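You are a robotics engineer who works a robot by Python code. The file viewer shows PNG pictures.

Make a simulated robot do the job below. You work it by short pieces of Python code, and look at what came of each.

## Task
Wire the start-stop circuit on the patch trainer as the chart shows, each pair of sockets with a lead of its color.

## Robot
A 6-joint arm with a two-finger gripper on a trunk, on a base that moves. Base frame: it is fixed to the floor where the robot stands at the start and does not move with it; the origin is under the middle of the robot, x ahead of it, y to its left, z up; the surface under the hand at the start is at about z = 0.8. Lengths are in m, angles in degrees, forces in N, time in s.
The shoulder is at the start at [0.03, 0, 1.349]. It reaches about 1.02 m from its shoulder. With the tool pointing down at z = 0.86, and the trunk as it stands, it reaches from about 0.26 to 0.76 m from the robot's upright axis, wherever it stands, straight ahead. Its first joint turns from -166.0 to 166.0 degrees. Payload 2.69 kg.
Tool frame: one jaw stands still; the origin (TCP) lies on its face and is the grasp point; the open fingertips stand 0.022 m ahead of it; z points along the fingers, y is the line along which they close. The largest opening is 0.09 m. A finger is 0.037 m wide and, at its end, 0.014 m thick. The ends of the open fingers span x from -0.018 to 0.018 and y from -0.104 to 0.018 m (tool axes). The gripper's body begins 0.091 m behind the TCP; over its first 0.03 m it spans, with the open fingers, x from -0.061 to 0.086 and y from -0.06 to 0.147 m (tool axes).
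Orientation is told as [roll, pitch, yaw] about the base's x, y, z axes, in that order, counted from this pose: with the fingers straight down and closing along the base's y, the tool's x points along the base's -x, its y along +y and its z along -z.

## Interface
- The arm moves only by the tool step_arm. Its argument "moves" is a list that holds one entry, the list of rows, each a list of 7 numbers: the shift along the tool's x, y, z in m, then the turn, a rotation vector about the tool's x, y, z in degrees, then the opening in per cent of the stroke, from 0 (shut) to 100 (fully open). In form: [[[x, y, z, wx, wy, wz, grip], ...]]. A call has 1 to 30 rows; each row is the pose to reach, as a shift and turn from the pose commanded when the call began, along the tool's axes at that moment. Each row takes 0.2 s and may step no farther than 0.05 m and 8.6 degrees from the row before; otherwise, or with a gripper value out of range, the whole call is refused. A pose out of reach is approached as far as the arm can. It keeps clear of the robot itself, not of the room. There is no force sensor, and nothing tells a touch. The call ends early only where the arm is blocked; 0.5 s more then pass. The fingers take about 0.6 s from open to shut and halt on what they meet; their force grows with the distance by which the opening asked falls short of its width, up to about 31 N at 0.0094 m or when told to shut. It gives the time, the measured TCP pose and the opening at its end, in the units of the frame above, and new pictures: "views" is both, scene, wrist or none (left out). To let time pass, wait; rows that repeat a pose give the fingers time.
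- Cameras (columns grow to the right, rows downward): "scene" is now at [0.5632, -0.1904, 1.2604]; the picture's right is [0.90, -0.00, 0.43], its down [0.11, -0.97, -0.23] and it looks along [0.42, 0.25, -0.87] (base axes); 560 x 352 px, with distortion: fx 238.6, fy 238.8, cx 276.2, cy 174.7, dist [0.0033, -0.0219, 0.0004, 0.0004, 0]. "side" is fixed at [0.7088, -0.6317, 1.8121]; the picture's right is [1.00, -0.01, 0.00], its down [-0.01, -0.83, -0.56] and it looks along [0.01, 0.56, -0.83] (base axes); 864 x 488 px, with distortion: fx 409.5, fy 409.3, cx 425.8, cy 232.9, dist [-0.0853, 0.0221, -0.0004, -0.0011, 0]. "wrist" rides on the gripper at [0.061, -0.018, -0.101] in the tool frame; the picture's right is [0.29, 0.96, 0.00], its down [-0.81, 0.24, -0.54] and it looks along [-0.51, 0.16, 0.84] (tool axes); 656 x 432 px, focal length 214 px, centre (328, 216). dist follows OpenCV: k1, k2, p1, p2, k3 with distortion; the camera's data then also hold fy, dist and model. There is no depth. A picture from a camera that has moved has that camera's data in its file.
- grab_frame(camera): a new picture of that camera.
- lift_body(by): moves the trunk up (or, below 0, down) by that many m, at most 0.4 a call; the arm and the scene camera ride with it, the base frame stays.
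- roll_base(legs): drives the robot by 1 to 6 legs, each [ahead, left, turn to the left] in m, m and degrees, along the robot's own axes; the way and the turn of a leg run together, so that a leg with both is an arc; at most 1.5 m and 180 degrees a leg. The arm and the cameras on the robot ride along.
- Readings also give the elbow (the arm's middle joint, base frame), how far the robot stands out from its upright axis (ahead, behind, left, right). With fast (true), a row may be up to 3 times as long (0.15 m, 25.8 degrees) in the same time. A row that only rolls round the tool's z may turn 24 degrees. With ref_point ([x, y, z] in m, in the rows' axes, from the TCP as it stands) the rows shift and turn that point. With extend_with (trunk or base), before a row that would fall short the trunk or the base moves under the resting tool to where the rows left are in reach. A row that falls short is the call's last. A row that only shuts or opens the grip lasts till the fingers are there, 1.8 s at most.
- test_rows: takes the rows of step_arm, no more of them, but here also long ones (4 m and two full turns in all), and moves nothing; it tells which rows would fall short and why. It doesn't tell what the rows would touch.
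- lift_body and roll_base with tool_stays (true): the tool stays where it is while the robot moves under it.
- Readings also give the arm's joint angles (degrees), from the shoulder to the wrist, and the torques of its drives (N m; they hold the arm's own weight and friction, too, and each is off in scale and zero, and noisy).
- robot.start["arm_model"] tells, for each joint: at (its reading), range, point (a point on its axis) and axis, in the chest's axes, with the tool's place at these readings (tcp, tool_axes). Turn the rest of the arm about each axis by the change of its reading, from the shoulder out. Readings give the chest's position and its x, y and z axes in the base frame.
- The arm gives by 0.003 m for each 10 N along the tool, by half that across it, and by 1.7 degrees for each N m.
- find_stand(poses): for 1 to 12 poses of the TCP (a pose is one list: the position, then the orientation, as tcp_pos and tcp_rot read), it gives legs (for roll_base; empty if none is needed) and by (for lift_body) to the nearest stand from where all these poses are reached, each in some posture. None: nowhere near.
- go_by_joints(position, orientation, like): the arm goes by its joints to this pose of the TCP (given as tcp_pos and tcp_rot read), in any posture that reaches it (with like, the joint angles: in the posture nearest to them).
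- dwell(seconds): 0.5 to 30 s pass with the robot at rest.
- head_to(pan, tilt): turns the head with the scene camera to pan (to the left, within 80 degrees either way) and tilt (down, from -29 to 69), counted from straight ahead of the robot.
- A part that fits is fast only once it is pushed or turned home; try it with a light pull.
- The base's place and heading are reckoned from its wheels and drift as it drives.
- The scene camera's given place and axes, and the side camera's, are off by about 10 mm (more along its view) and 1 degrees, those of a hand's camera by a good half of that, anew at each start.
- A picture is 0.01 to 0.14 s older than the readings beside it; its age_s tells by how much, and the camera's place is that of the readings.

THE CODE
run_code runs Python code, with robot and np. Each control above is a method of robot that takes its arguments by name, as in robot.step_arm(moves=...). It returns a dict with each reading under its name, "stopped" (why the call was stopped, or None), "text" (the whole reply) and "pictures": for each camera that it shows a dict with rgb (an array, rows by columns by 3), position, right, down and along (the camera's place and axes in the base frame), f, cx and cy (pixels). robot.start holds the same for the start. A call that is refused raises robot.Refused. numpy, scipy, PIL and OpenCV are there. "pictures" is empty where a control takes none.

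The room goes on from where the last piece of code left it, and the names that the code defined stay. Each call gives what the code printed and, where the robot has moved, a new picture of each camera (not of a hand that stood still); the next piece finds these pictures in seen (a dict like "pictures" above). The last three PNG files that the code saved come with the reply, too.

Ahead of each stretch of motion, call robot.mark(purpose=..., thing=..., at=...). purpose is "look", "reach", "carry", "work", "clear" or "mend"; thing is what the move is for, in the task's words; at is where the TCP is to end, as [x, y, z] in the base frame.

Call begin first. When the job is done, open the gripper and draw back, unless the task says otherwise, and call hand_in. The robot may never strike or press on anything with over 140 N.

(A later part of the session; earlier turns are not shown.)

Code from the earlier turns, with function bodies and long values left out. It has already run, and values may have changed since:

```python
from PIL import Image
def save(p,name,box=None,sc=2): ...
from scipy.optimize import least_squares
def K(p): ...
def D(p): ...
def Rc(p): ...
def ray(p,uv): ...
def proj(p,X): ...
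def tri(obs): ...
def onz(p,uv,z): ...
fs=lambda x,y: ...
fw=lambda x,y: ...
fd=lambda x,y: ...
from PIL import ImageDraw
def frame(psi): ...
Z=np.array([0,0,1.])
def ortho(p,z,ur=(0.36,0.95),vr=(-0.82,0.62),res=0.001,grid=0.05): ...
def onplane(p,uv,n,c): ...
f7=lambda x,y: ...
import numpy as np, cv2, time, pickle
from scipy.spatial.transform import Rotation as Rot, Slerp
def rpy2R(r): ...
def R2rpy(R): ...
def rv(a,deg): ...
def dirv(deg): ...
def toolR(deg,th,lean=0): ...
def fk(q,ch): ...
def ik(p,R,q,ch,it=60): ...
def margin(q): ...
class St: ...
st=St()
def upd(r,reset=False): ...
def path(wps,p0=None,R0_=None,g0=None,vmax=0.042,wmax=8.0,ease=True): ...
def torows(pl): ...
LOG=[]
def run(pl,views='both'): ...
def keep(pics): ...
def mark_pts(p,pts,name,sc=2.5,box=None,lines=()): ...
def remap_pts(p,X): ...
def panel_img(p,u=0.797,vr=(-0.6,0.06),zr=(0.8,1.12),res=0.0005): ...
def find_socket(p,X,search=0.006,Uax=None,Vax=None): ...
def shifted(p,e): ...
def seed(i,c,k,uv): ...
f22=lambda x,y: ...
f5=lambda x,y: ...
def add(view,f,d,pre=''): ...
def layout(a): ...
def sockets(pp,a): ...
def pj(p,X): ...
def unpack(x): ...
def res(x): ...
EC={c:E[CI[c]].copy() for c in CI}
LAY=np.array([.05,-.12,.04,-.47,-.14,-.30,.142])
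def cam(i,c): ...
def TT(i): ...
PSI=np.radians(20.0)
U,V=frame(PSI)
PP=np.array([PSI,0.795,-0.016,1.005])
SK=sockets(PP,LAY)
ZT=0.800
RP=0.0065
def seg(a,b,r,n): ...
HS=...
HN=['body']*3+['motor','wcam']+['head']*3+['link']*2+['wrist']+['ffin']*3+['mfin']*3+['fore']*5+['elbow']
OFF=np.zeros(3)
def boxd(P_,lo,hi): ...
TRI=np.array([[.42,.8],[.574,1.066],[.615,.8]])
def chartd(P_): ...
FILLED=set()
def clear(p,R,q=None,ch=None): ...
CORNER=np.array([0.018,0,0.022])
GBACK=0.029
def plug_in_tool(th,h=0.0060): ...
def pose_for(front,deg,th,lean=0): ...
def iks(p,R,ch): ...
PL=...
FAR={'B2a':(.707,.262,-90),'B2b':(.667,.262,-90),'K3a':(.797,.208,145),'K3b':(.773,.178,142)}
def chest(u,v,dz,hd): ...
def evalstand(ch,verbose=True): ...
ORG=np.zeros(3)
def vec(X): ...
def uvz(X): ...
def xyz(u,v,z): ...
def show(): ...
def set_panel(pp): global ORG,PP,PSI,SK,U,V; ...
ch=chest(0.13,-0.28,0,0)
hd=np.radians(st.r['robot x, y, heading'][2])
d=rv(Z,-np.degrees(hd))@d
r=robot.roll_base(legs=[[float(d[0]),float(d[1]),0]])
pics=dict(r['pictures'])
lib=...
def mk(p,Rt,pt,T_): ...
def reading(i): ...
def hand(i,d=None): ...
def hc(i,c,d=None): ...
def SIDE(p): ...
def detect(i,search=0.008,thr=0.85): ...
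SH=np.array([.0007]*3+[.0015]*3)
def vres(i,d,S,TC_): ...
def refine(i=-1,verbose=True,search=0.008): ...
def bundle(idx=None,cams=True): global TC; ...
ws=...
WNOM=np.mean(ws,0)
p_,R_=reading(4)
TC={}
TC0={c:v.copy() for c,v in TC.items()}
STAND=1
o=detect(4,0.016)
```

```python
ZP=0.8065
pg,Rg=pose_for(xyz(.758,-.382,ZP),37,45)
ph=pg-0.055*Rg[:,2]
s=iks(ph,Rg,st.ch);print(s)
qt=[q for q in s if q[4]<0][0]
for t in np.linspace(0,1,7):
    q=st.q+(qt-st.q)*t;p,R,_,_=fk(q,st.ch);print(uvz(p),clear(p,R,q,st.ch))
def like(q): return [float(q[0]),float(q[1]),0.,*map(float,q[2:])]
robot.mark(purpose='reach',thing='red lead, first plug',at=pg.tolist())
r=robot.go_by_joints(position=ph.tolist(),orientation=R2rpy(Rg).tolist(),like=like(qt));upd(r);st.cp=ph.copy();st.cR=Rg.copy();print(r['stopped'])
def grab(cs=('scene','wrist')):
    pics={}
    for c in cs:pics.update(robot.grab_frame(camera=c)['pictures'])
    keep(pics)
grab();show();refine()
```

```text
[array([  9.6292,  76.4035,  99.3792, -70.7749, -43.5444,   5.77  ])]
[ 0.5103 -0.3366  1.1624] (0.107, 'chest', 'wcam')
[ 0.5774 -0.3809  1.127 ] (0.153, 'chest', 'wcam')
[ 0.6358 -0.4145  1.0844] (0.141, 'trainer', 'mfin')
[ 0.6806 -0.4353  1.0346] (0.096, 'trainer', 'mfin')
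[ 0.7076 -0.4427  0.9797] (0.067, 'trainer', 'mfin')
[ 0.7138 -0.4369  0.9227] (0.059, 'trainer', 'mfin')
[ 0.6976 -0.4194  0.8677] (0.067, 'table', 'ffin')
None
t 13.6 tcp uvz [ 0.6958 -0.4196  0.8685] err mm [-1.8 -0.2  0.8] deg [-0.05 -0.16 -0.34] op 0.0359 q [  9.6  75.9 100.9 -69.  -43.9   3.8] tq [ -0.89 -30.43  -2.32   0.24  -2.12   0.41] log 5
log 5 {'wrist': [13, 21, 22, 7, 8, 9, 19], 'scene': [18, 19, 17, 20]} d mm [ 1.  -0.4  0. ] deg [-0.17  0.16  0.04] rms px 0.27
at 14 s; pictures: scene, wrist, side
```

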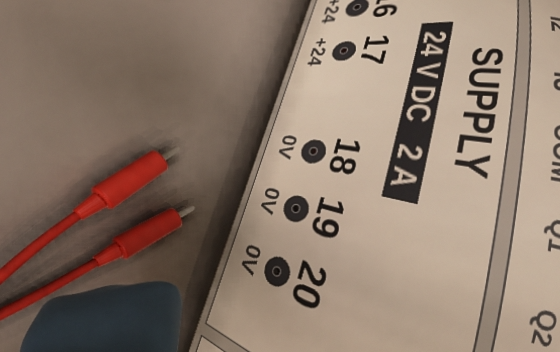

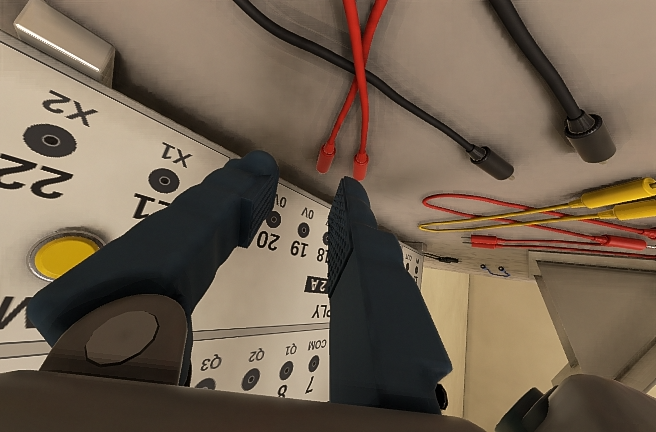

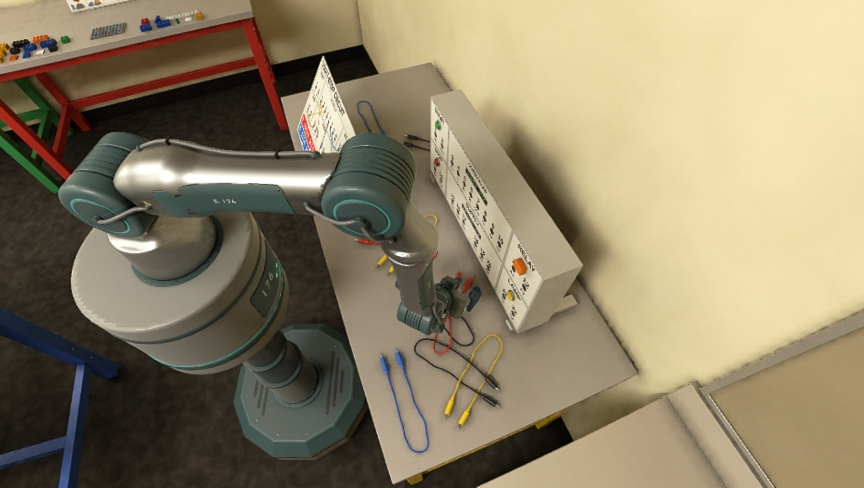

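```python
bundle()
lib=r'''
from scipy import ndimage as ndi
UP=4
def cmask(rgb,col):
    a=cv2.resize(np.asarray(rgb).astype(np.float32),None,fx=UP,fy=UP,interpolation=cv2.INTER_CUBIC);R_,G_,B_=a[...,0],a[...,1],a[...,2];s=R_+G_+B_+15
    if col=='r': return (R_-G_)/s>0.27
    if col=='y': return ((R_+G_)/2-B_)/s>0.225
    if col=='b': return (B_-(R_+G_)/2)/s>0.19
    return (a.max(2)<KTH)&(B_-R_<6)
KTH=62
def circle(c,d,r,n=28):
    a=np.cross(d,Z if abs(d[2])<.9 else U);a/=np.linalg.norm(a);b=np.cross(d,a);t=np.linspace(0,2*np.pi,n,endpoint=False)
    return c+r*(np.cos(t)[:,None]*a+np.sin(t)[:,None]*b)
LB=0.032
def plug_pts(f,d,L=None,r=None):
    L=L or LB;r=r or RP;a=circle(f,d,r);return np.concatenate([a+(-d*L*t) for t in np.linspace(0,1,9)])
def hull_samples(p,f,d,L=None,r=None,n=70):
    "silhouette samples as (index a, index b, t) into plug_pts"
    P2=pj(p,plug_pts(f,d,L,r));h=cv2.convexHull(P2.astype(np.float32),returnPoints=False).ravel()
    a=h;b=np.roll(h,-1);l=np.linalg.norm(P2[b]-P2[a],axis=1);c=np.r_[0,np.cumsum(l)];s=(np.arange(n)+.5)/n*c[-1];j=np.searchsorted(c,s)-1
    return a[j],b[j],(s-c[j])/l[j]
def occl(i,c):
    m=np.zeros(LOG[i]['pics'][c]['rgb'].shape[:2],np.uint8)
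    for poly in FPOLY[c]+(MPOLY[c] if LOG[i]['op']<0.016 else []): cv2.fillPoly(m,[np.array(poly,np.int32)],1)
    return cv2.dilate(m,np.ones((5,5),np.uint8))
FPOLY={'scene':[[(18,352),(30,312),(50,298),(135,282),(170,281),(180,292),(181,352)]],'wrist':[[(345,176),(358,182),(368,196),(378,228),(398,236),(404,268),(452,368),(440,432),(328,432),(328,214),(340,180)]]}
MPOLY={'scene':[],'wrist':[]}
def sdfs(i,col,cams):
    o={}
    for c in cams:
        m=cmask(LOG[i]['pics'][c]['rgb'],col);m=cv2.morphologyEx(m.astype(np.uint8),cv2.MORPH_CLOSE,cv2.getStructuringElement(cv2.MORPH_ELLIPSE,(9,9)))>0
        o[c]=((ndi.distance_transform_edt(~m)-ndi.distance_transform_edt(m))/UP,occl(i,c))
    return o
def samp(img,uv,up=UP): return ndi.map_coordinates(img,[(uv[:,1]+.5)*up-.5,(uv[:,0]+.5)*up-.5],order=1,mode='nearest')
def fit_plug(i,col,model,x0,prior,cams=('scene','wrist'),verbose=True):
    "model(x)->(front,dir[,L,r]); prior(x)->residuals"
    S=sdfs(i,col,cams);PC={c:hc(i,c) for c in cams};x=np.array(x0,float)
    for it,fsc in enumerate([4,2,1,.6,.6]):
        m=model(x);sel={}
        for c in cams:
            p=PC[c]
            if ((m[0]-p['position'])@p['along'])<.02: continue
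            a,b,t=hull_samples(p,*m);P2=pj(p,plug_pts(*m));uv=P2[a]*(1-t[:,None])+P2[b]*t[:,None];h,w=p['rgb'].shape[:2]
            ok=(uv[:,0]>2)&(uv[:,0]<w-3)&(uv[:,1]>2)&(uv[:,1]<h-3)&(samp(S[c][1].astype(float),uv,1)<.3)
            rel=pj(p,np.r_[circle(m[0]-m[1]*LB,m[1],.0052),circle(m[0]-m[1]*(LB+.012),m[1],.004)]).astype(np.float32);hh=cv2.convexHull(rel)
            ok&=np.array([cv2.pointPolygonTest(hh,(float(u),float(v)),True)<-.5 for u,v in uv])
            pin=cv2.convexHull(pj(p,np.r_[circle(m[0],m[1],.0025),circle(m[0]+m[1]*.014,m[1],.0025)]).astype(np.float32))
            if (p['position']-m[0])@m[1]>0 or col=='k': ok&=np.array([cv2.pointPolygonTest(pin,(float(u),float(v)),True)<-.5 for u,v in uv])
            sel[c]=(a[ok],b[ok],t[ok])
        def f(x):
            pts=plug_pts(*model(x));r=[np.asarray(prior(x),float)*.6]
            for c,(a,b,t) in sel.items():
                P2=pj(PC[c],pts);r.append(samp(S[c][0],P2[a]*(1-t[:,None])+P2[b]*t[:,None])*(1 if c=='scene' else .8))
            return np.concatenate(r)
        s=least_squares(f,x,loss='cauchy' if it>1 else 'soft_l1',f_scale=fsc,x_scale=1.,diff_step=None,jac=lambda x:np.array([(f(x+e*.1)-f(x-e*.1))/.2 for e in np.eye(len(x))]).T,max_nfev=30);x=s.x
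    rr=s.fun[len(prior(x)):]
    if verbose: print('  fit n',{c:len(v[0]) for c,v in sel.items()},'median px',np.median(np.abs(rr)).round(2),'inl',(np.abs(rr)<1).mean().round(2))
    return x
def overlay(i,plugs,name=None,cams=('scene','wrist'),pts={},size=480,half=None):
    ims=[]
    for c in cams:
        p=hc(i,c);f,d=plugs[0][:2];ce=pj(p,f-d*.008);dist=max(.03,(f-p['position'])@p['along']);hw=int(np.clip((half or .036)*p['f']/dist,20,150))
        ce=np.clip(ce,[-100,-100],[1000,600]);box=(int(ce[0])-hw,int(ce[1])-hw,int(ce[0])+hw,int(ce[1])+hw);sc=size/(2*hw)
        im=Image.fromarray(np.asarray(p['rgb']).astype(np.uint8)).crop(box).resize((size,size),Image.BICUBIC)
        a=np.asarray(im).astype(float);im=Image.fromarray((255*(a/255)**.75).astype(np.uint8));dr=ImageDraw.Draw(im)
        g=lambda X:(pj(p,X)-box[:2]+.5)*sc-.5
        for m in plugs:
            for P_,co in((plug_pts(*m),(0,255,0)),(np.r_[circle(m[0],m[1],.002),circle(m[0]+m[1]*LPIN,m[1],.002)],(0,255,255))):
                h=cv2.convexHull(g(P_).astype(np.float32))[:,0];dr.line([tuple(q) for q in h]+[tuple(h[0])],fill=co)
        for n,X in pts.items():
            x,y=g(X);dr.line([(x-4,y),(x+4,y)],fill=(255,0,255));dr.line([(x,y-4),(x,y+4)],fill=(255,0,255));dr.text((x+5,y+3),str(n),fill=(255,0,255))
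        ims.append(np.asarray(im))
    im=Image.fromarray(np.hstack(ims))
    if name: im.save(name)
    return im
LPIN=0.014
def table_plug(col,u,v,dg,i=-1,cams=('scene','wrist'),name='a.png',zs=.4):
    i%=len(LOG)
    model=lambda x:(xyz(u+x[0]*1e-3,v+x[1]*1e-3,ZP+x[3]*1e-3),dirv(dg+x[2]))
    x=fit_plug(i,col,model,np.zeros(4),lambda x:[x[0]/8,x[1]/8,x[2]/12,x[3]/zs],cams)
    out=(u+x[0]*1e-3,v+x[1]*1e-3,dg+x[2],ZP+x[3]*1e-3);print('plug u,v,dir,z',np.round(out,4),'moved',x.round(1))
    if name: overlay(i,[model(x)],name)
    return out
'''
open('lib6.py','w').write(lib);exec(lib)
ims=[]
for (u,v,dg) in (PL['R3b'],PL['R3a']):
    model=lambda x:(xyz(u+x[0]*1e-3,v+x[1]*1e-3,ZP+x[3]*1e-3),rv(np.cross(dirv(dg),Z),x[6])@dirv(dg+x[2]),.032+x[4]*1e-3,.0065+x[5]*1e-3)
    x=fit_plug(5,'r',model,np.zeros(7),lambda x:x/10);print(x);ims.append(np.asarray(overlay(5,[model(x)])))
Image.fromarray(np.vstack(ims)).save('a.png')
```

```text
bundle n 2 rms 0.28 panel 20.0 [ 0.793  -0.0151  1.0048] [0.0013 0.0021 0.0013] 
 wrist [ 0.0638 -0.0199 -0.105  -0.486  -0.3648  1.2525] [0.0012 0.0016 0.0014] 
 scene [-0.0314  0.0709 -0.0392  0.3979  0.5963 -3.0134] [0.0011 0.0016 0.0013] 
 hand dev mm [0.1  0.02 0.03] [0.04 0.02 0.01]
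  fit n {'scene': 63, 'wrist': 54} median px 0.33 inl 0.91
[-1.9006 -1.5772  0.9856 -0.2756 -2.5201 -0.3664  0.965 ]
  fit n {'scene': 60, 'wrist': 45} median px 0.21 inl 1.0
[-0.0137 -1.2462 -0.7641 -1.5204 -0.4821 -0.434  -1.9603]
at 14 s; pictures: a.png
```

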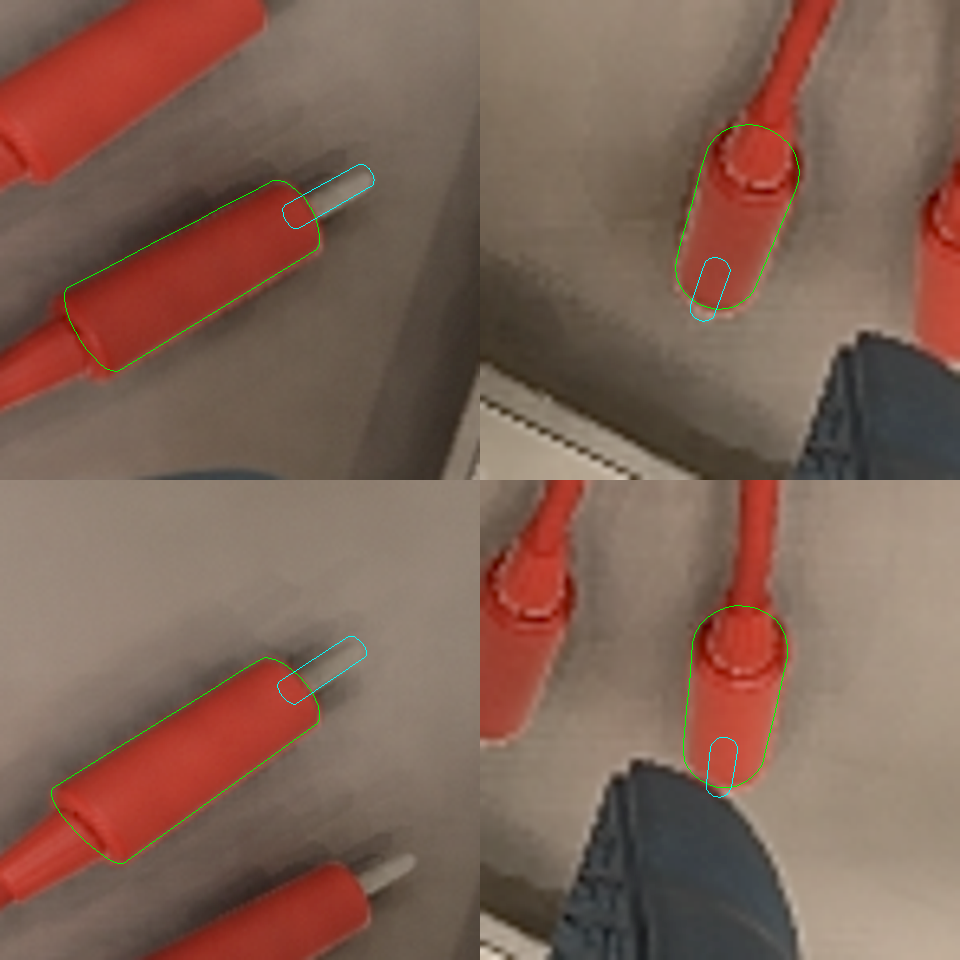

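```python
RP=0.0062;LB=0.0315;ZP=0.806
src=open('lib6.py').read().replace("/s>0.27","/s>0.235").replace("LB=0.032","LB=0.0315");open('lib6.py','w').write(src);exec(src)
lib=r'''
def cmd_for(p,R,i=-1):
    "command that should bring the measured hand of log i to (p,R)"
    i%=len(LOG);hp,hR=hand(i);L=LOG[i]
    return p-(hp-L['cp']),(L['cR']@hR.T)@R
def grasp_pose(pl,th=45,gap=0.0012,h=0.0066,back=None,dyaw=0):
    u,v,dg=pl[:3];R=toolR(dg+dyaw,th);t=np.radians(th);d=np.array([-np.cos(t),0,np.sin(t)]);up=np.array([-np.sin(t),0,-np.cos(t)])
    back=back or GBACK
    c=xyz(u,v,ZP)-dirv(dg)*back
    return c-R@(CORNER+h*up+np.array([0,-RP-gap,0])),R
def descend_close(pl,th=45,op=24,**kw):
    p,R=cmd_for(*grasp_pose(pl,th,**kw))
    mid=p+0.012*Z-0.008*dirv(pl[2])
    pl_=path([(mid,R,op),(p,R,op)],vmax=0.022)
    pl_+=[(p,R,op),(p,R,0)]
    ok=run(pl_);show();return ok
'''
open('lib7.py','w').write(lib);exec(lib)
pl=table_plug('r',*PL['R3b'],name=None)
print(vec(hand(5)[0]-st.cp))
descend_close(pl);refine()
save(st.pics['scene'],'a.png',(0,130,300,352),4);save(st.pics['wrist'],'b.png',(220,120,420,320),5)
```

```text
fit n {'scene': 61, 'wrist': 56} median px 0.38 inl 0.95
plug u,v,dir,z [ 0.7564 -0.3835 37.5541  0.8059] moved [-1.6 -1.5  0.6 -0.1]
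[-0.0015 -0.0009  0.0007]
t 16.1 tcp uvz [ 0.7289 -0.3959  0.828 ] err mm [0.6 0.2 1. ] deg [ 0.07 -0.01  0.07] op 0.0 q [  5.5  82.   92.3 -68.9 -42.8   7.6] tq [ -0.67 -30.97  -4.     0.19  -2.09   0.46] log 6
log 6 {'wrist': [21], 'scene': [18, 19, 17]} d mm [-1.   0.4 -0.1] deg [-0.01 -0.    0.04] rms px 0.04
at 16 s; pictures: scene, wrist, side, a.png, b.png
```

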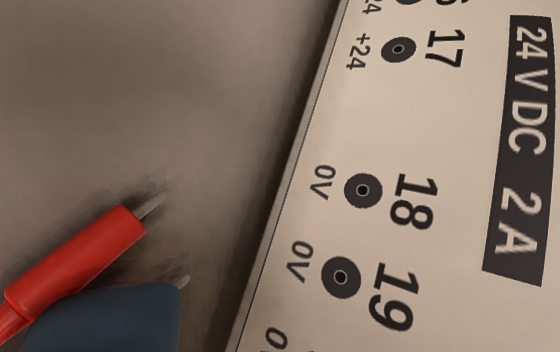

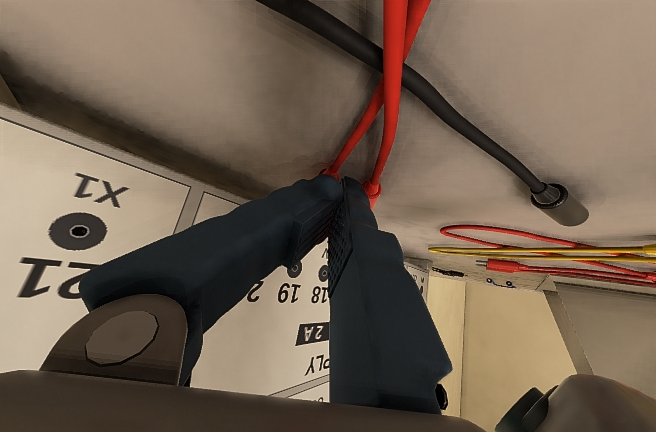

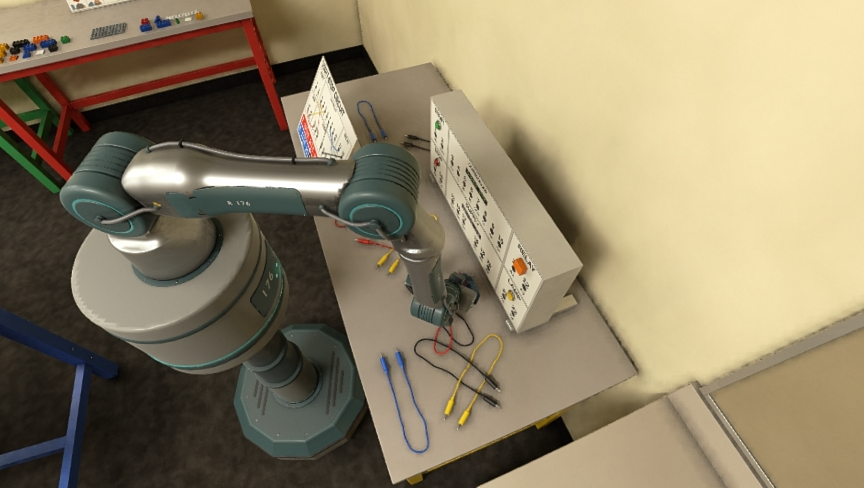

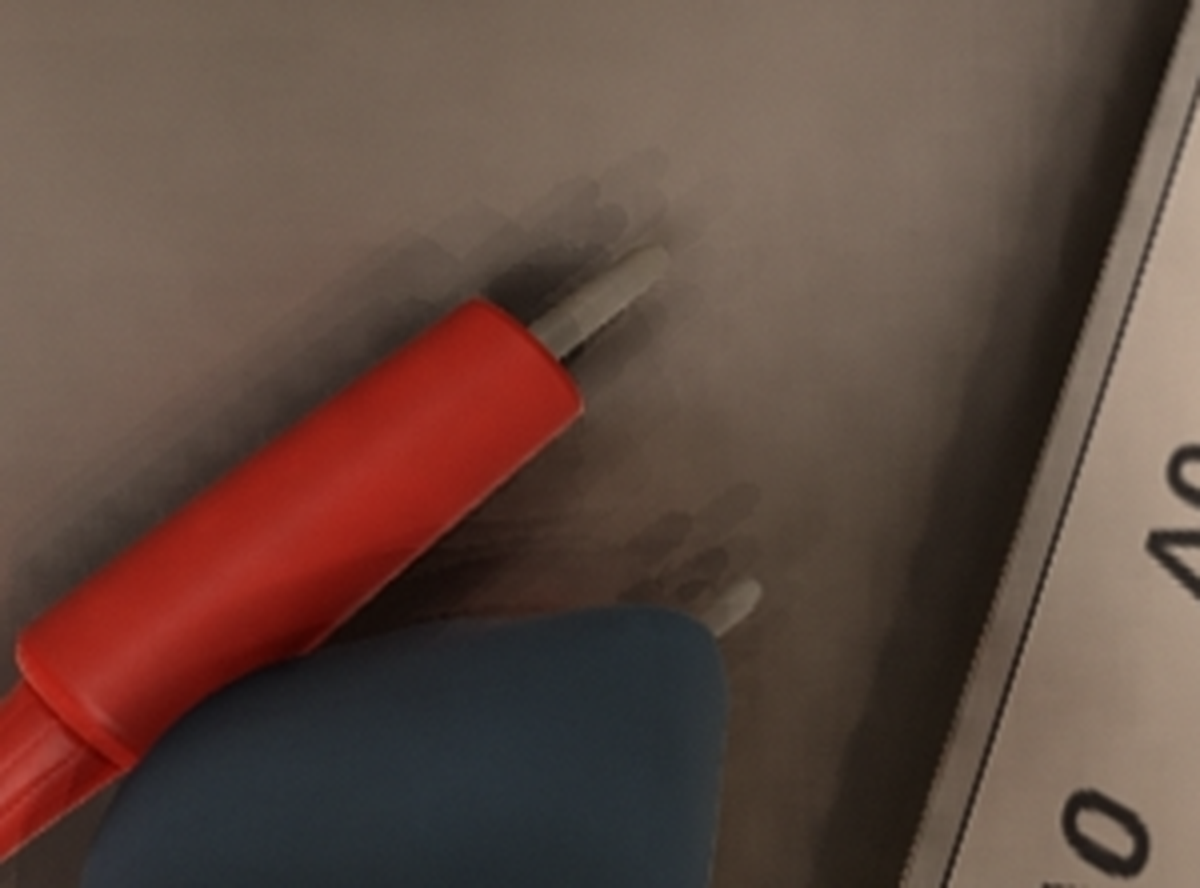

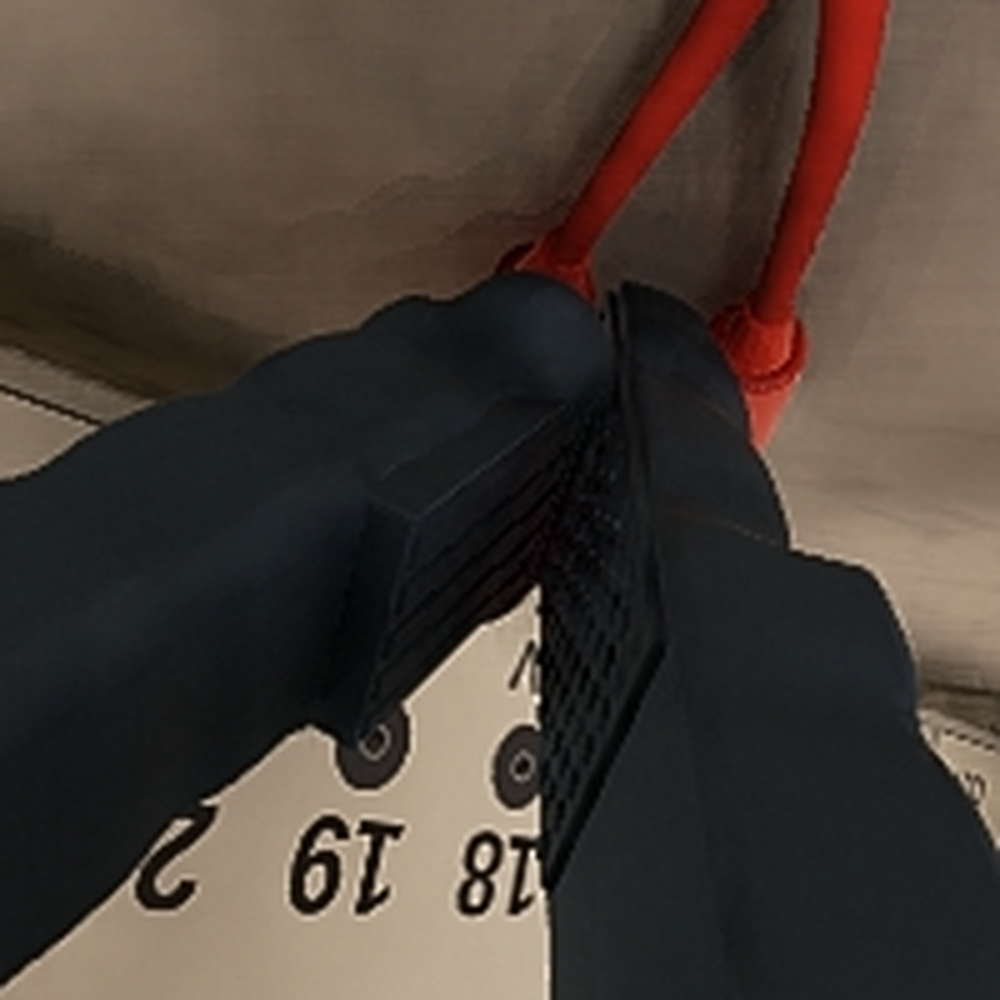

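```python
def crop(p,box,sc,gam=0.6,grid=10):
    im=Image.fromarray(np.asarray(p['rgb']).astype(np.uint8)).crop(box);im=im.resize((im.width*sc,im.height*sc),Image.BICUBIC)
    im=Image.fromarray((255*(np.asarray(im)/255.)**gam).astype(np.uint8));dr=ImageDraw.Draw(im,'RGBA')
    if grid:
        for x in range(-(-box[0]//grid)*grid,box[2],grid): X=(x-box[0]+.5)*sc;dr.line([(X,0),(X,8)],fill=(255,255,0,255));dr.text((X+2,8),str(x),fill=(255,255,0,255))
        for y in range(-(-box[1]//grid)*grid,box[3],grid): Y=(y-box[1]+.5)*sc;dr.line([(0,Y),(8,Y)],fill=(255,255,0,255));dr.text((9,Y),str(y),fill=(255,255,0,255))
    return im
crop(LOG[0]['pics']['wrist'],(60,110,200,260),7).save('a.png')
crop(LOG[4]['pics']['wrist'],(200,130,340,280),7).save('b.png')
crop(LOG[6]['pics']['wrist'],(250,140,390,290),7,0.45).save('c.png')
```

```text
at 16 s; pictures: a.png, b.png, c.png
```

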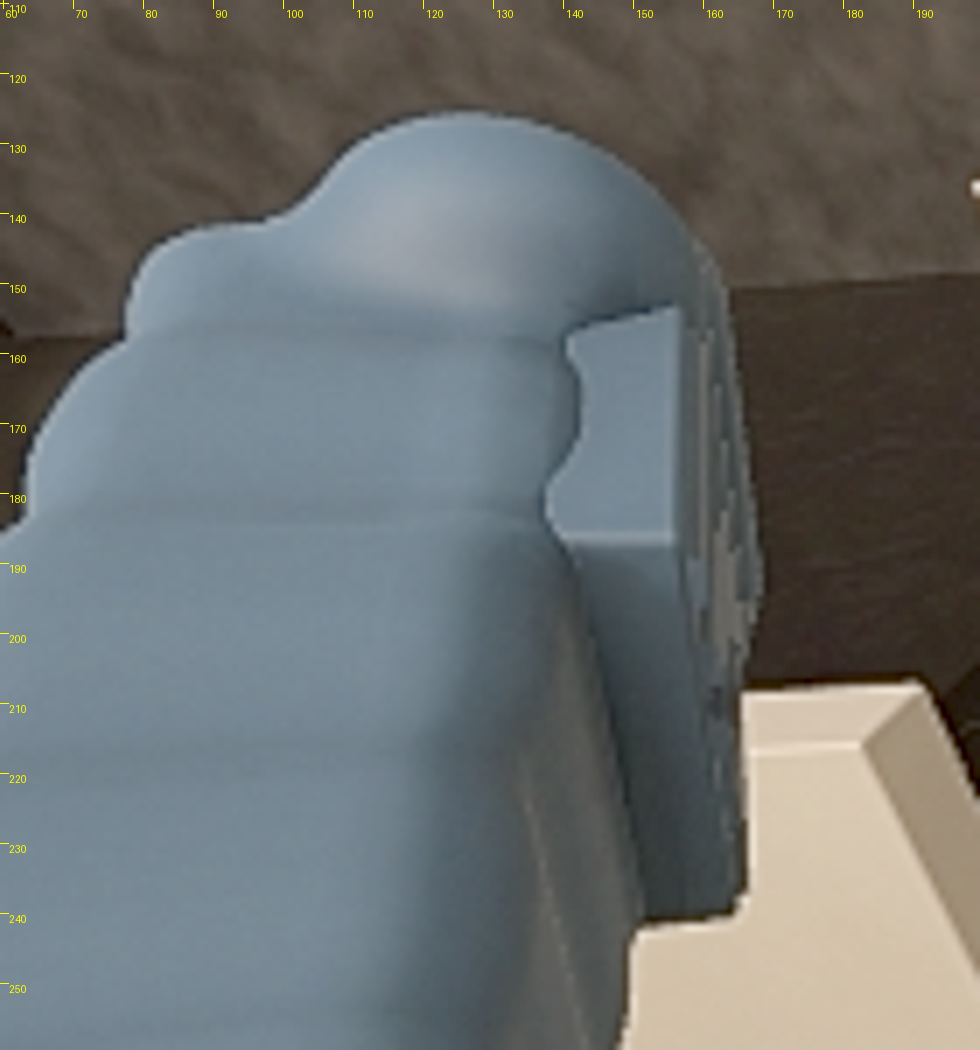

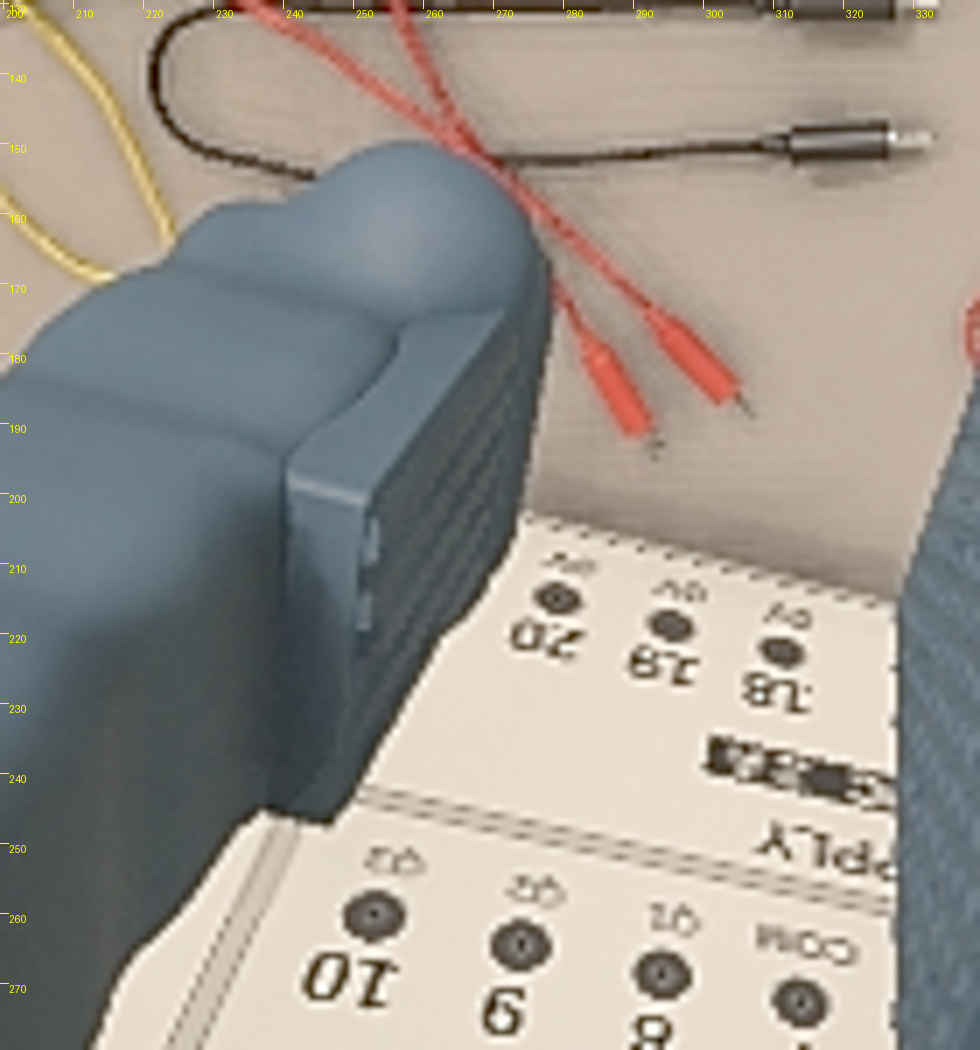

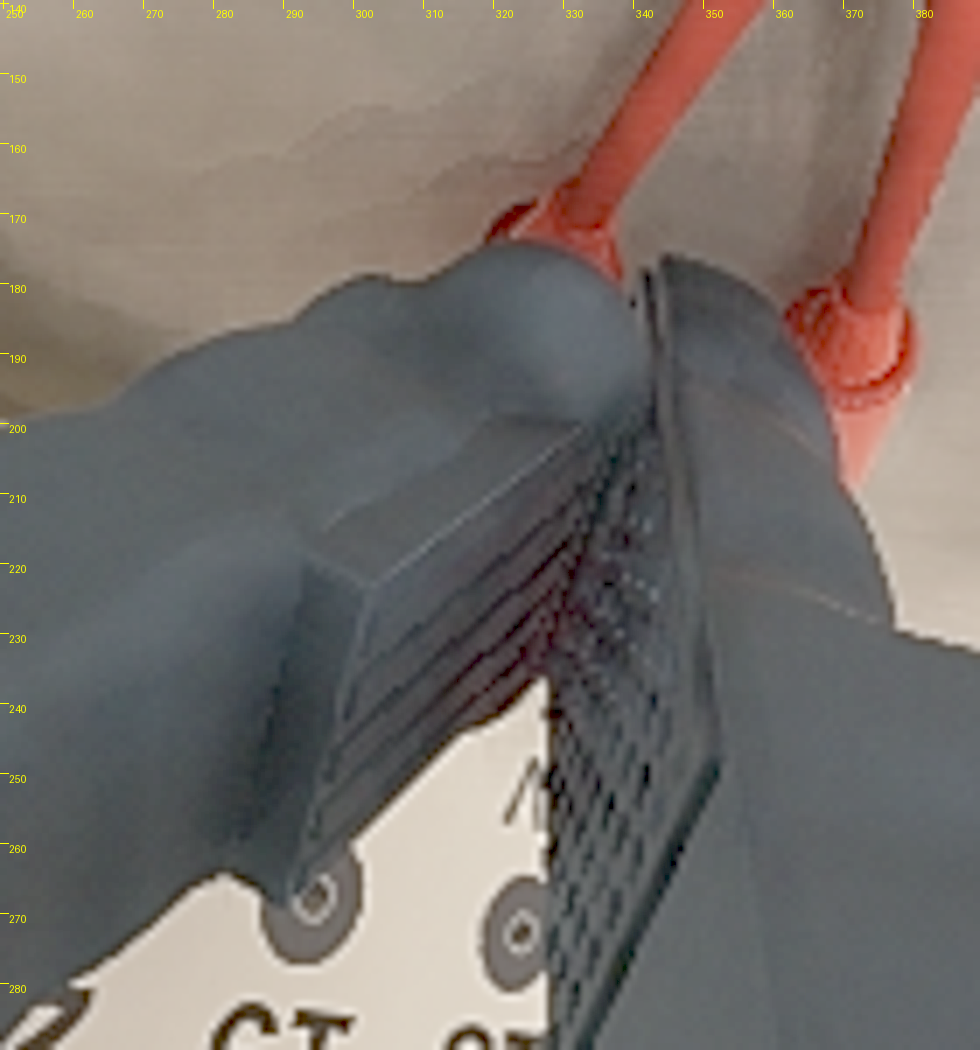

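```python
WC=mk(LOG[6]['pics']['wrist'],np.eye(3),np.zeros(3),TC['wrist']);SC=mk(LOG[6]['pics']['scene'],np.eye(3),np.zeros(3),TC['scene'])
z7=lambda b,l:np.array([[b[0]+(x+.5)/7-.5,b[1]+(y+.5)/7-.5] for x,y in l])
PADS=[z7((60,110),[(678,540),(737,912),(680,308)]),z7((200,130),[(366,497),(333,823),(503,311)]),z7((250,140),[(370,585),(287,905),(585,427)])]
SIL=[z7((60,110),[(330,172),(380,128),(460,110),(550,124),(630,168),(700,240),(727,295),(745,430),(763,580)]),z7((200,130),[(330,170),(365,147),(410,141),(470,158),(520,200),(552,270),(540,400),(520,520),(480,595)]),z7((250,140),[(440,272),(480,248),(525,242),(580,260),(620,295),(500,712)])]
def rot_f(X,piv,a): return (X-piv)@rv([1,0,0],a).T+piv
def segdist(o,d,c,hl):
    xs=np.linspace(-hl,hl,60);Q=c+xs[:,None]*[1,0,0]-o;return np.linalg.norm(Q-np.outer(Q@d,d),axis=1).min()
def f(x):
    piv=np.array([0,x[0],x[1]])*1e-3;w=x[4]*1e-3;A=np.array([w,x[5]*1e-3,x[6]*1e-3]);B=A*[-1,1,1];C=np.array([w,x[7]*1e-3,x[8]*1e-3]);N=np.array([0,x[9],x[10]])*1e-3
    r=[]
    for a,pd,sl in zip([x[2],x[3],0],PADS,SIL):
        r+=list((pj(WC,rot_f(np.array([A,B,C]),piv,a))-pd).ravel())
        for d in ray(WC,sl): r.append((segdist(WC['position'],d,rot_f(N,piv,a),x[12]*1e-3)*1e3-x[11])*2)
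    r+=list((pj(WC,piv+[x[13]*1e-3,0,0])-[122.5,334])/3)
    return np.array(r)
s=least_squares(f,[-43,-87,40,15,15,-15,-30,-3,-5,-7,5,9,9,22],diff_step=1e-3);x=s.x
print(dict(zip('pivy pivz aopen amid w Ay Az Cy Cz Ny Nz rho hl pivx'.split(),x.round(2))),np.abs(s.fun).max())
piv=np.array([0,x[0],x[1]]);N=np.array([0,x[9],x[10]])
for a in [0,2,4,6,8,10,12,x[3],x[2]]:
    n=rot_f(N,piv,a);print(round(a,1),'nose centre',n[1:].round(1),'inner y',(n[1]+x[11]).round(1),'tip z',(n[2]+x[11]).round(1),'pad',rot_f(np.array([0,x[5],x[6]]),piv,a)[1:].round(1),rot_f(np.array([0,x[7],x[8]]),piv,a)[1:].round(1))
print('fixed pad corners');
for uv in z7((250,140),[(645,272),(718,765)]):
    d=ray(WC,uv);print([ (WC['position']+d*(xx-WC['position'][0])/d[0]).round(4) for xx in(.018,.016)])
for uv in [(327.6,215),(327.6,280)]:
    d=ray(WC,uv);print([ (WC['position']+d*(xx-WC['position'][0])/d[0]).round(4) for xx in(-.018,-.016)])
```

```text
{'pivy': np.float64(-46.55), 'pivz': np.float64(-82.28), 'aopen': np.float64(58.64), 'amid': np.float64(24.07), 'w': np.float64(13.41), 'Ay': np.float64(-16.1), 'Az': np.float64(-33.28), 'Cy': np.float64(-2.33), 'Cz': np.float64(-5.89), 'Ny': np.float64(-6.91), 'Nz': np.float64(3.54), 'rho': np.float64(10.84), 'hl': np.float64(11.14), 'pivx': np.float64(12.86)} 1.0934901760430407
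0 nose centre [-6.9  3.5] inner y 3.9 tip z 14.4 pad [-16.1 -33.3] [-2.3 -5.9]
2 nose centre [-9.9  4.9] inner y 0.9 tip z 15.7 pad [-17.8 -32.2] [-5.  -4.4]
4 nose centre [-13.    6.1] inner y -2.2 tip z 16.9 pad [-19.6 -31.3] [-7.8 -3. ]
6 nose centre [-16.1   7.2] inner y -5.3 tip z 18.1 pad [-21.4 -30.4] [-10.6  -1.7]
8 nose centre [-19.2   8.2] inner y -8.4 tip z 19.1 pad [-23.2 -29.5] [-13.4  -0.5]
10 nose centre [-22.4   9.1] inner y -11.6 tip z 20.0 pad [-25.1 -28.7] [-16.3   0.6]
12 nose centre [-25.6   9.9] inner y -14.8 tip z 20.7 pad [-26.9 -28. ] [-19.2   1.6]
24.1 nose centre [-45.4  12.2] inner y -34.5 tip z 23.1 pad [-38.7 -25.1] [-37.3   5.5]
58.6 nose centre [-99.2  -3.8] inner y -88.4 tip z 7.1 pad [-72.5 -30.8] [-88.8  -4.8]
fixed pad corners
[array([0.018 , 0.002 , 0.0156]), array([0.016 , 0.0029, 0.0209])]
[array([ 0.018 ,  0.0022, -0.0478]), array([ 0.016 ,  0.0032, -0.0453])]
[array([-0.018 ,  0.0035,  0.0299]), array([-0.016 ,  0.003 ,  0.0267])]
[array([-0.018 ,  0.0036, -0.0314]), array([-0.016 ,  0.003 , -0.0332])]
at 16 s; pictures: none, as the robot has not moved
```

```python
f0=xyz(pl[0],pl[1],ZP);d0=dirv(pl[2])
overlay(6,[(f0,d0)],'a.png',half=0.03,size=600)
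tip=onz(hc(6,'scene'),(189.3,276.6),ZP);print('tip moved (along, left) mm',(tip-f0-d0*.014)@d0*1e3,(tip-f0-d0*.014)@np.cross(Z,d0)*1e3)
hp,hR=hand(6);print('front in tool',hR.T@(f0-hp),'corner z',(hp+hR@CORNER)[2])
for a in (0,4,8,12):
  for hl in(.007,.011):
    n=rot_f(N,piv,a)*1e-3+[hl,0,0];c=hp+hR@n;print(a,hl,'nose end sphere: along',((c-f0)@d0).round(4),'left',((c-f0)@np.cross(Z,d0)).round(4),'z',c[2].round(4))
print(table_plug('r',*PL['R3a'],i=5,name=None),table_plug('r',*PL['R3a'],i=6,name='b.png'))
```

```text
tip moved (along, left) mm 0.4100710463291645 -2.1473483223115717
front in tool [-0.0056 -0.0075  0.0367] corner z 0.7996882225371996
0 0.007 nose end sphere: along -0.0324 left 0.0004 z 0.8205
0 0.011 nose end sphere: along -0.0352 left 0.0003 z 0.8177
4 0.007 nose end sphere: along -0.0305 left -0.0057 z 0.8187
4 0.011 nose end sphere: along -0.0333 left -0.0057 z 0.8158
8 0.007 nose end sphere: along -0.029 left -0.0119 z 0.8171
8 0.011 nose end sphere: along -0.0318 left -0.012 z 0.8143
12 0.007 nose end sphere: along -0.0277 left -0.0183 z 0.8159
12 0.011 nose end sphere: along -0.0306 left -0.0183 z 0.8131
  fit n {'scene': 61, 'wrist': 45} median px 0.28 inl 1.0
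plug u,v,dir,z [ 0.7326 -0.3561 53.2377  0.8057] moved [-0.4 -1.1  0.2 -0.3]
  fit n {'scene': 51, 'wrist': 19} median px 0.3 inl 0.83
plug u,v,dir,z [ 0.7322 -0.3561 53.8213  0.8059] moved [-0.8 -1.1  0.8 -0.1]
(np.float64(0.732624861198655), np.float64(-0.35609889256498334), np.float64(53.23772382575241), np.float64(0.805711324974499)) (np.float64(0.7321933559677305), np.float64(-0.3561470926687911), np.float64(53.82132944185065), np.float64(0.8058891398548134))
at 16 s; pictures: a.png, b.png
```

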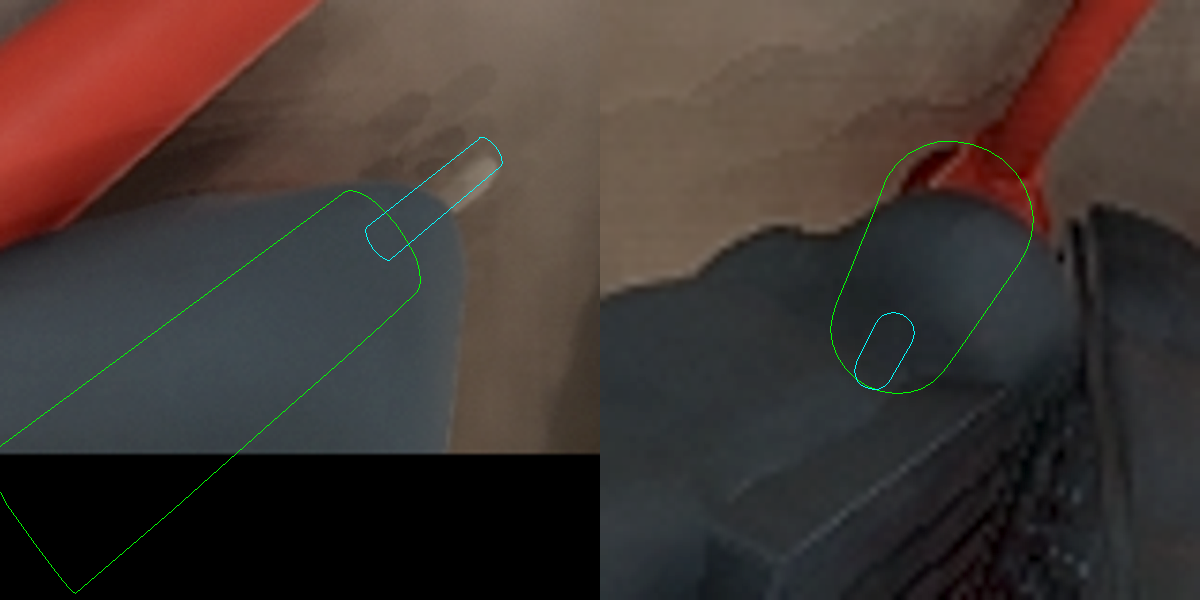

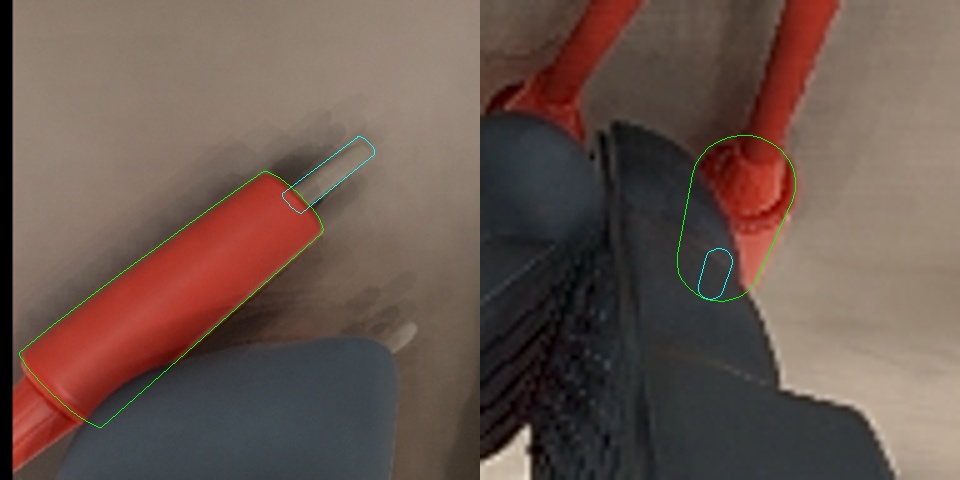

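```python
lib=r'''
def pady(): return 0.003+(TC['wrist'][1]+0.0199)
def grasp_pose(pl,th=45,lean=9,gap=0.0,press=0.001,back=0.023,dyaw=0):
    "sharp pad corner `press` under the table, pad `gap` off the plug"
    u,v,dg=pl[:3];R=toolR(dg+dyaw,th,lean);d=dirv(dg);l=np.cross(Z,dirv(dg+dyaw))
    c=xyz(u,v,ZP)-d*back;ph=np.radians(lean);h=RP+press
    corner=c+l*((RP+gap)/np.cos(ph)+h*np.tan(ph))-h*Z
    return corner-R@(CORNER+[0,pady(),0]),R
'''
open('lib7.py','a').write(lib);exec(lib)
pg,Rg=grasp_pose(pl,gap=0.003)
robot.mark(purpose='mend',thing='red lead, first plug',at=pg.tolist())
pc,Rc_=cmd_for(pg+0.014*Z-0.006*dirv(pl[2]),Rg)
run(path([(st.cp+0.008*Z,st.cR,8),(pc,Rc_,21)],vmax=0.02,wmax=5)+[(pc,Rc_,21)]);show();refine()
pl=table_plug('r',*pl[:3],name='a.png')
```

```text
t 17.4 tcp uvz [ 0.7288 -0.4004  0.8391] err mm [-0.5  0.3 -0.2] deg [0.01 0.16 0.22] op 0.0188 q [  7.2  81.4  89.  -83.1 -43.7  25.9] tq [  0.21 -31.26  -2.84   0.43  -2.06   0.37] log 7
log 7 {'wrist': [13, 14, 19], 'scene': [18, 19, 17]} d mm [-0.1 -0.3  1.2] deg [ 0.05 -0.01 -0.08] rms px 0.08
  fit n {'scene': 10, 'wrist': 55} median px 0.42 inl 0.88
plug u,v,dir,z [ 0.7553 -0.3832 37.1856  0.8065] moved [-1.1  0.3 -0.4  0.5]
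at 17 s; pictures: scene, wrist, side, a.png
```

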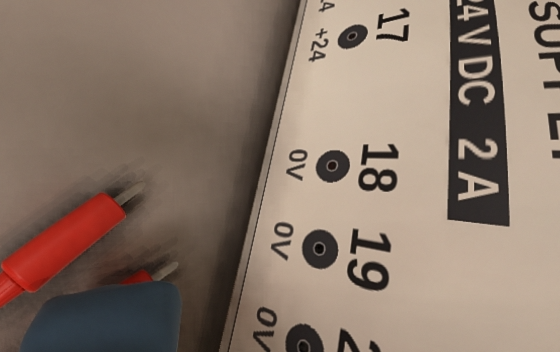

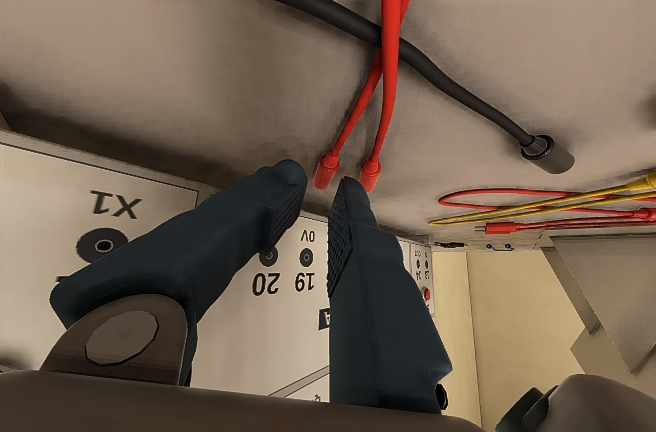

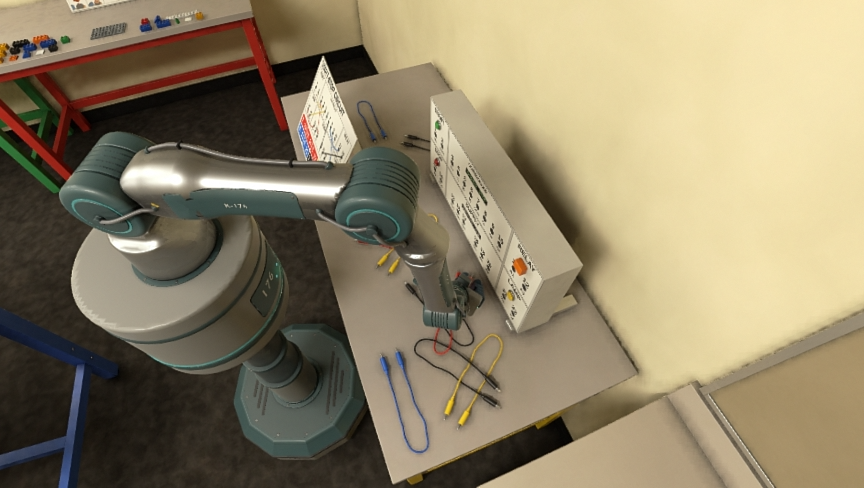

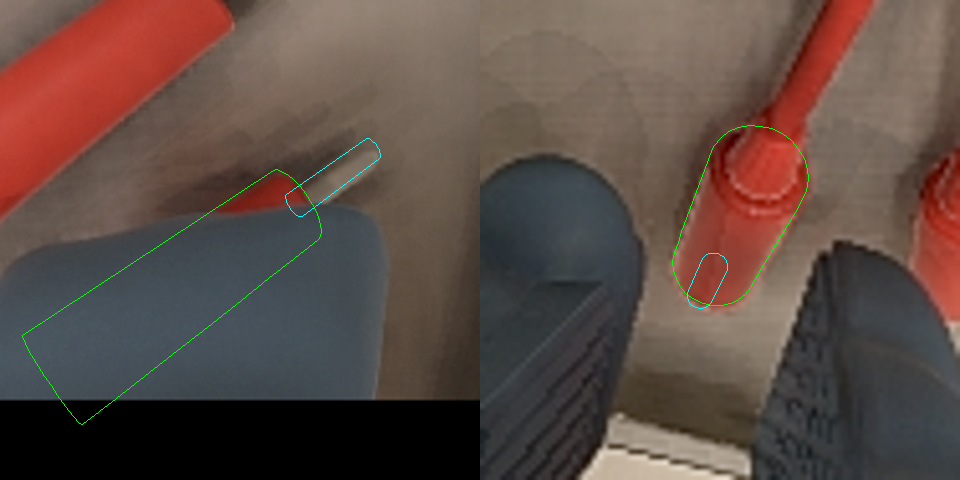

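```python
pl=(0.7560,-0.3834,37.4)
p1,R1=cmd_for(*grasp_pose(pl,gap=0.0018,press=-0.003));p2,R2=cmd_for(*grasp_pose(pl,gap=0.0,press=0.0005))
run([((st.cp+p1)/2,R1,21),(p1,R1,21),(p2,R2,21),(p2,R2,21)]);show();refine()
def report(i=-1):
    i%=len(LOG);hp,hR=hand(i);L=LOG[i];print('hand-cmd mm',(vec(hp-L['cp'])*1e3).round(1),'deg',vec(Rot.from_matrix(hR@L['cR'].T).as_rotvec(degrees=True)).round(2),'corner z',(hp+hR@(CORNER+[0,pady(),0]))[2].round(4))
for i in(5,6,7,8):report(i)
overlay(8,[(xyz(pl[0],pl[1],ZP),dirv(pl[2]))],'a.png',half=0.03,size=600)
```

```text
t 18.3 tcp uvz [ 0.7359 -0.3981  0.8253] err mm [-0.4  0.5 -0.7] deg [-0.02  0.34  0.31] op 0.0188 q [  6.6  83.5  86.1 -83.3 -43.5  27. ] tq [ -1.83 -30.06  -4.97   0.48  -1.53   0.34] log 8
log 8 {'wrist': [13, 14, 19, 20], 'scene': [18, 19, 17]} d mm [-0.6 -0.3  1.2] deg [ 0.04 -0.02 -0.09] rms px 0.1
hand-cmd mm [-1.5 -0.9  0.7] deg [-0.09 -0.14 -0.29] corner z 0.8401
hand-cmd mm [0.  0.2 1. ] deg [ 0.06 -0.04  0.13] corner z 0.7997
hand-cmd mm [-0.8 -0.5  0.7] deg [0.03 0.14 0.06] corner z 0.8125
hand-cmd mm [-0.5  0.3  0.6] deg [0.06 0.3  0.2 ] corner z 0.7992
at 18 s; pictures: scene, wrist, side, a.png
```

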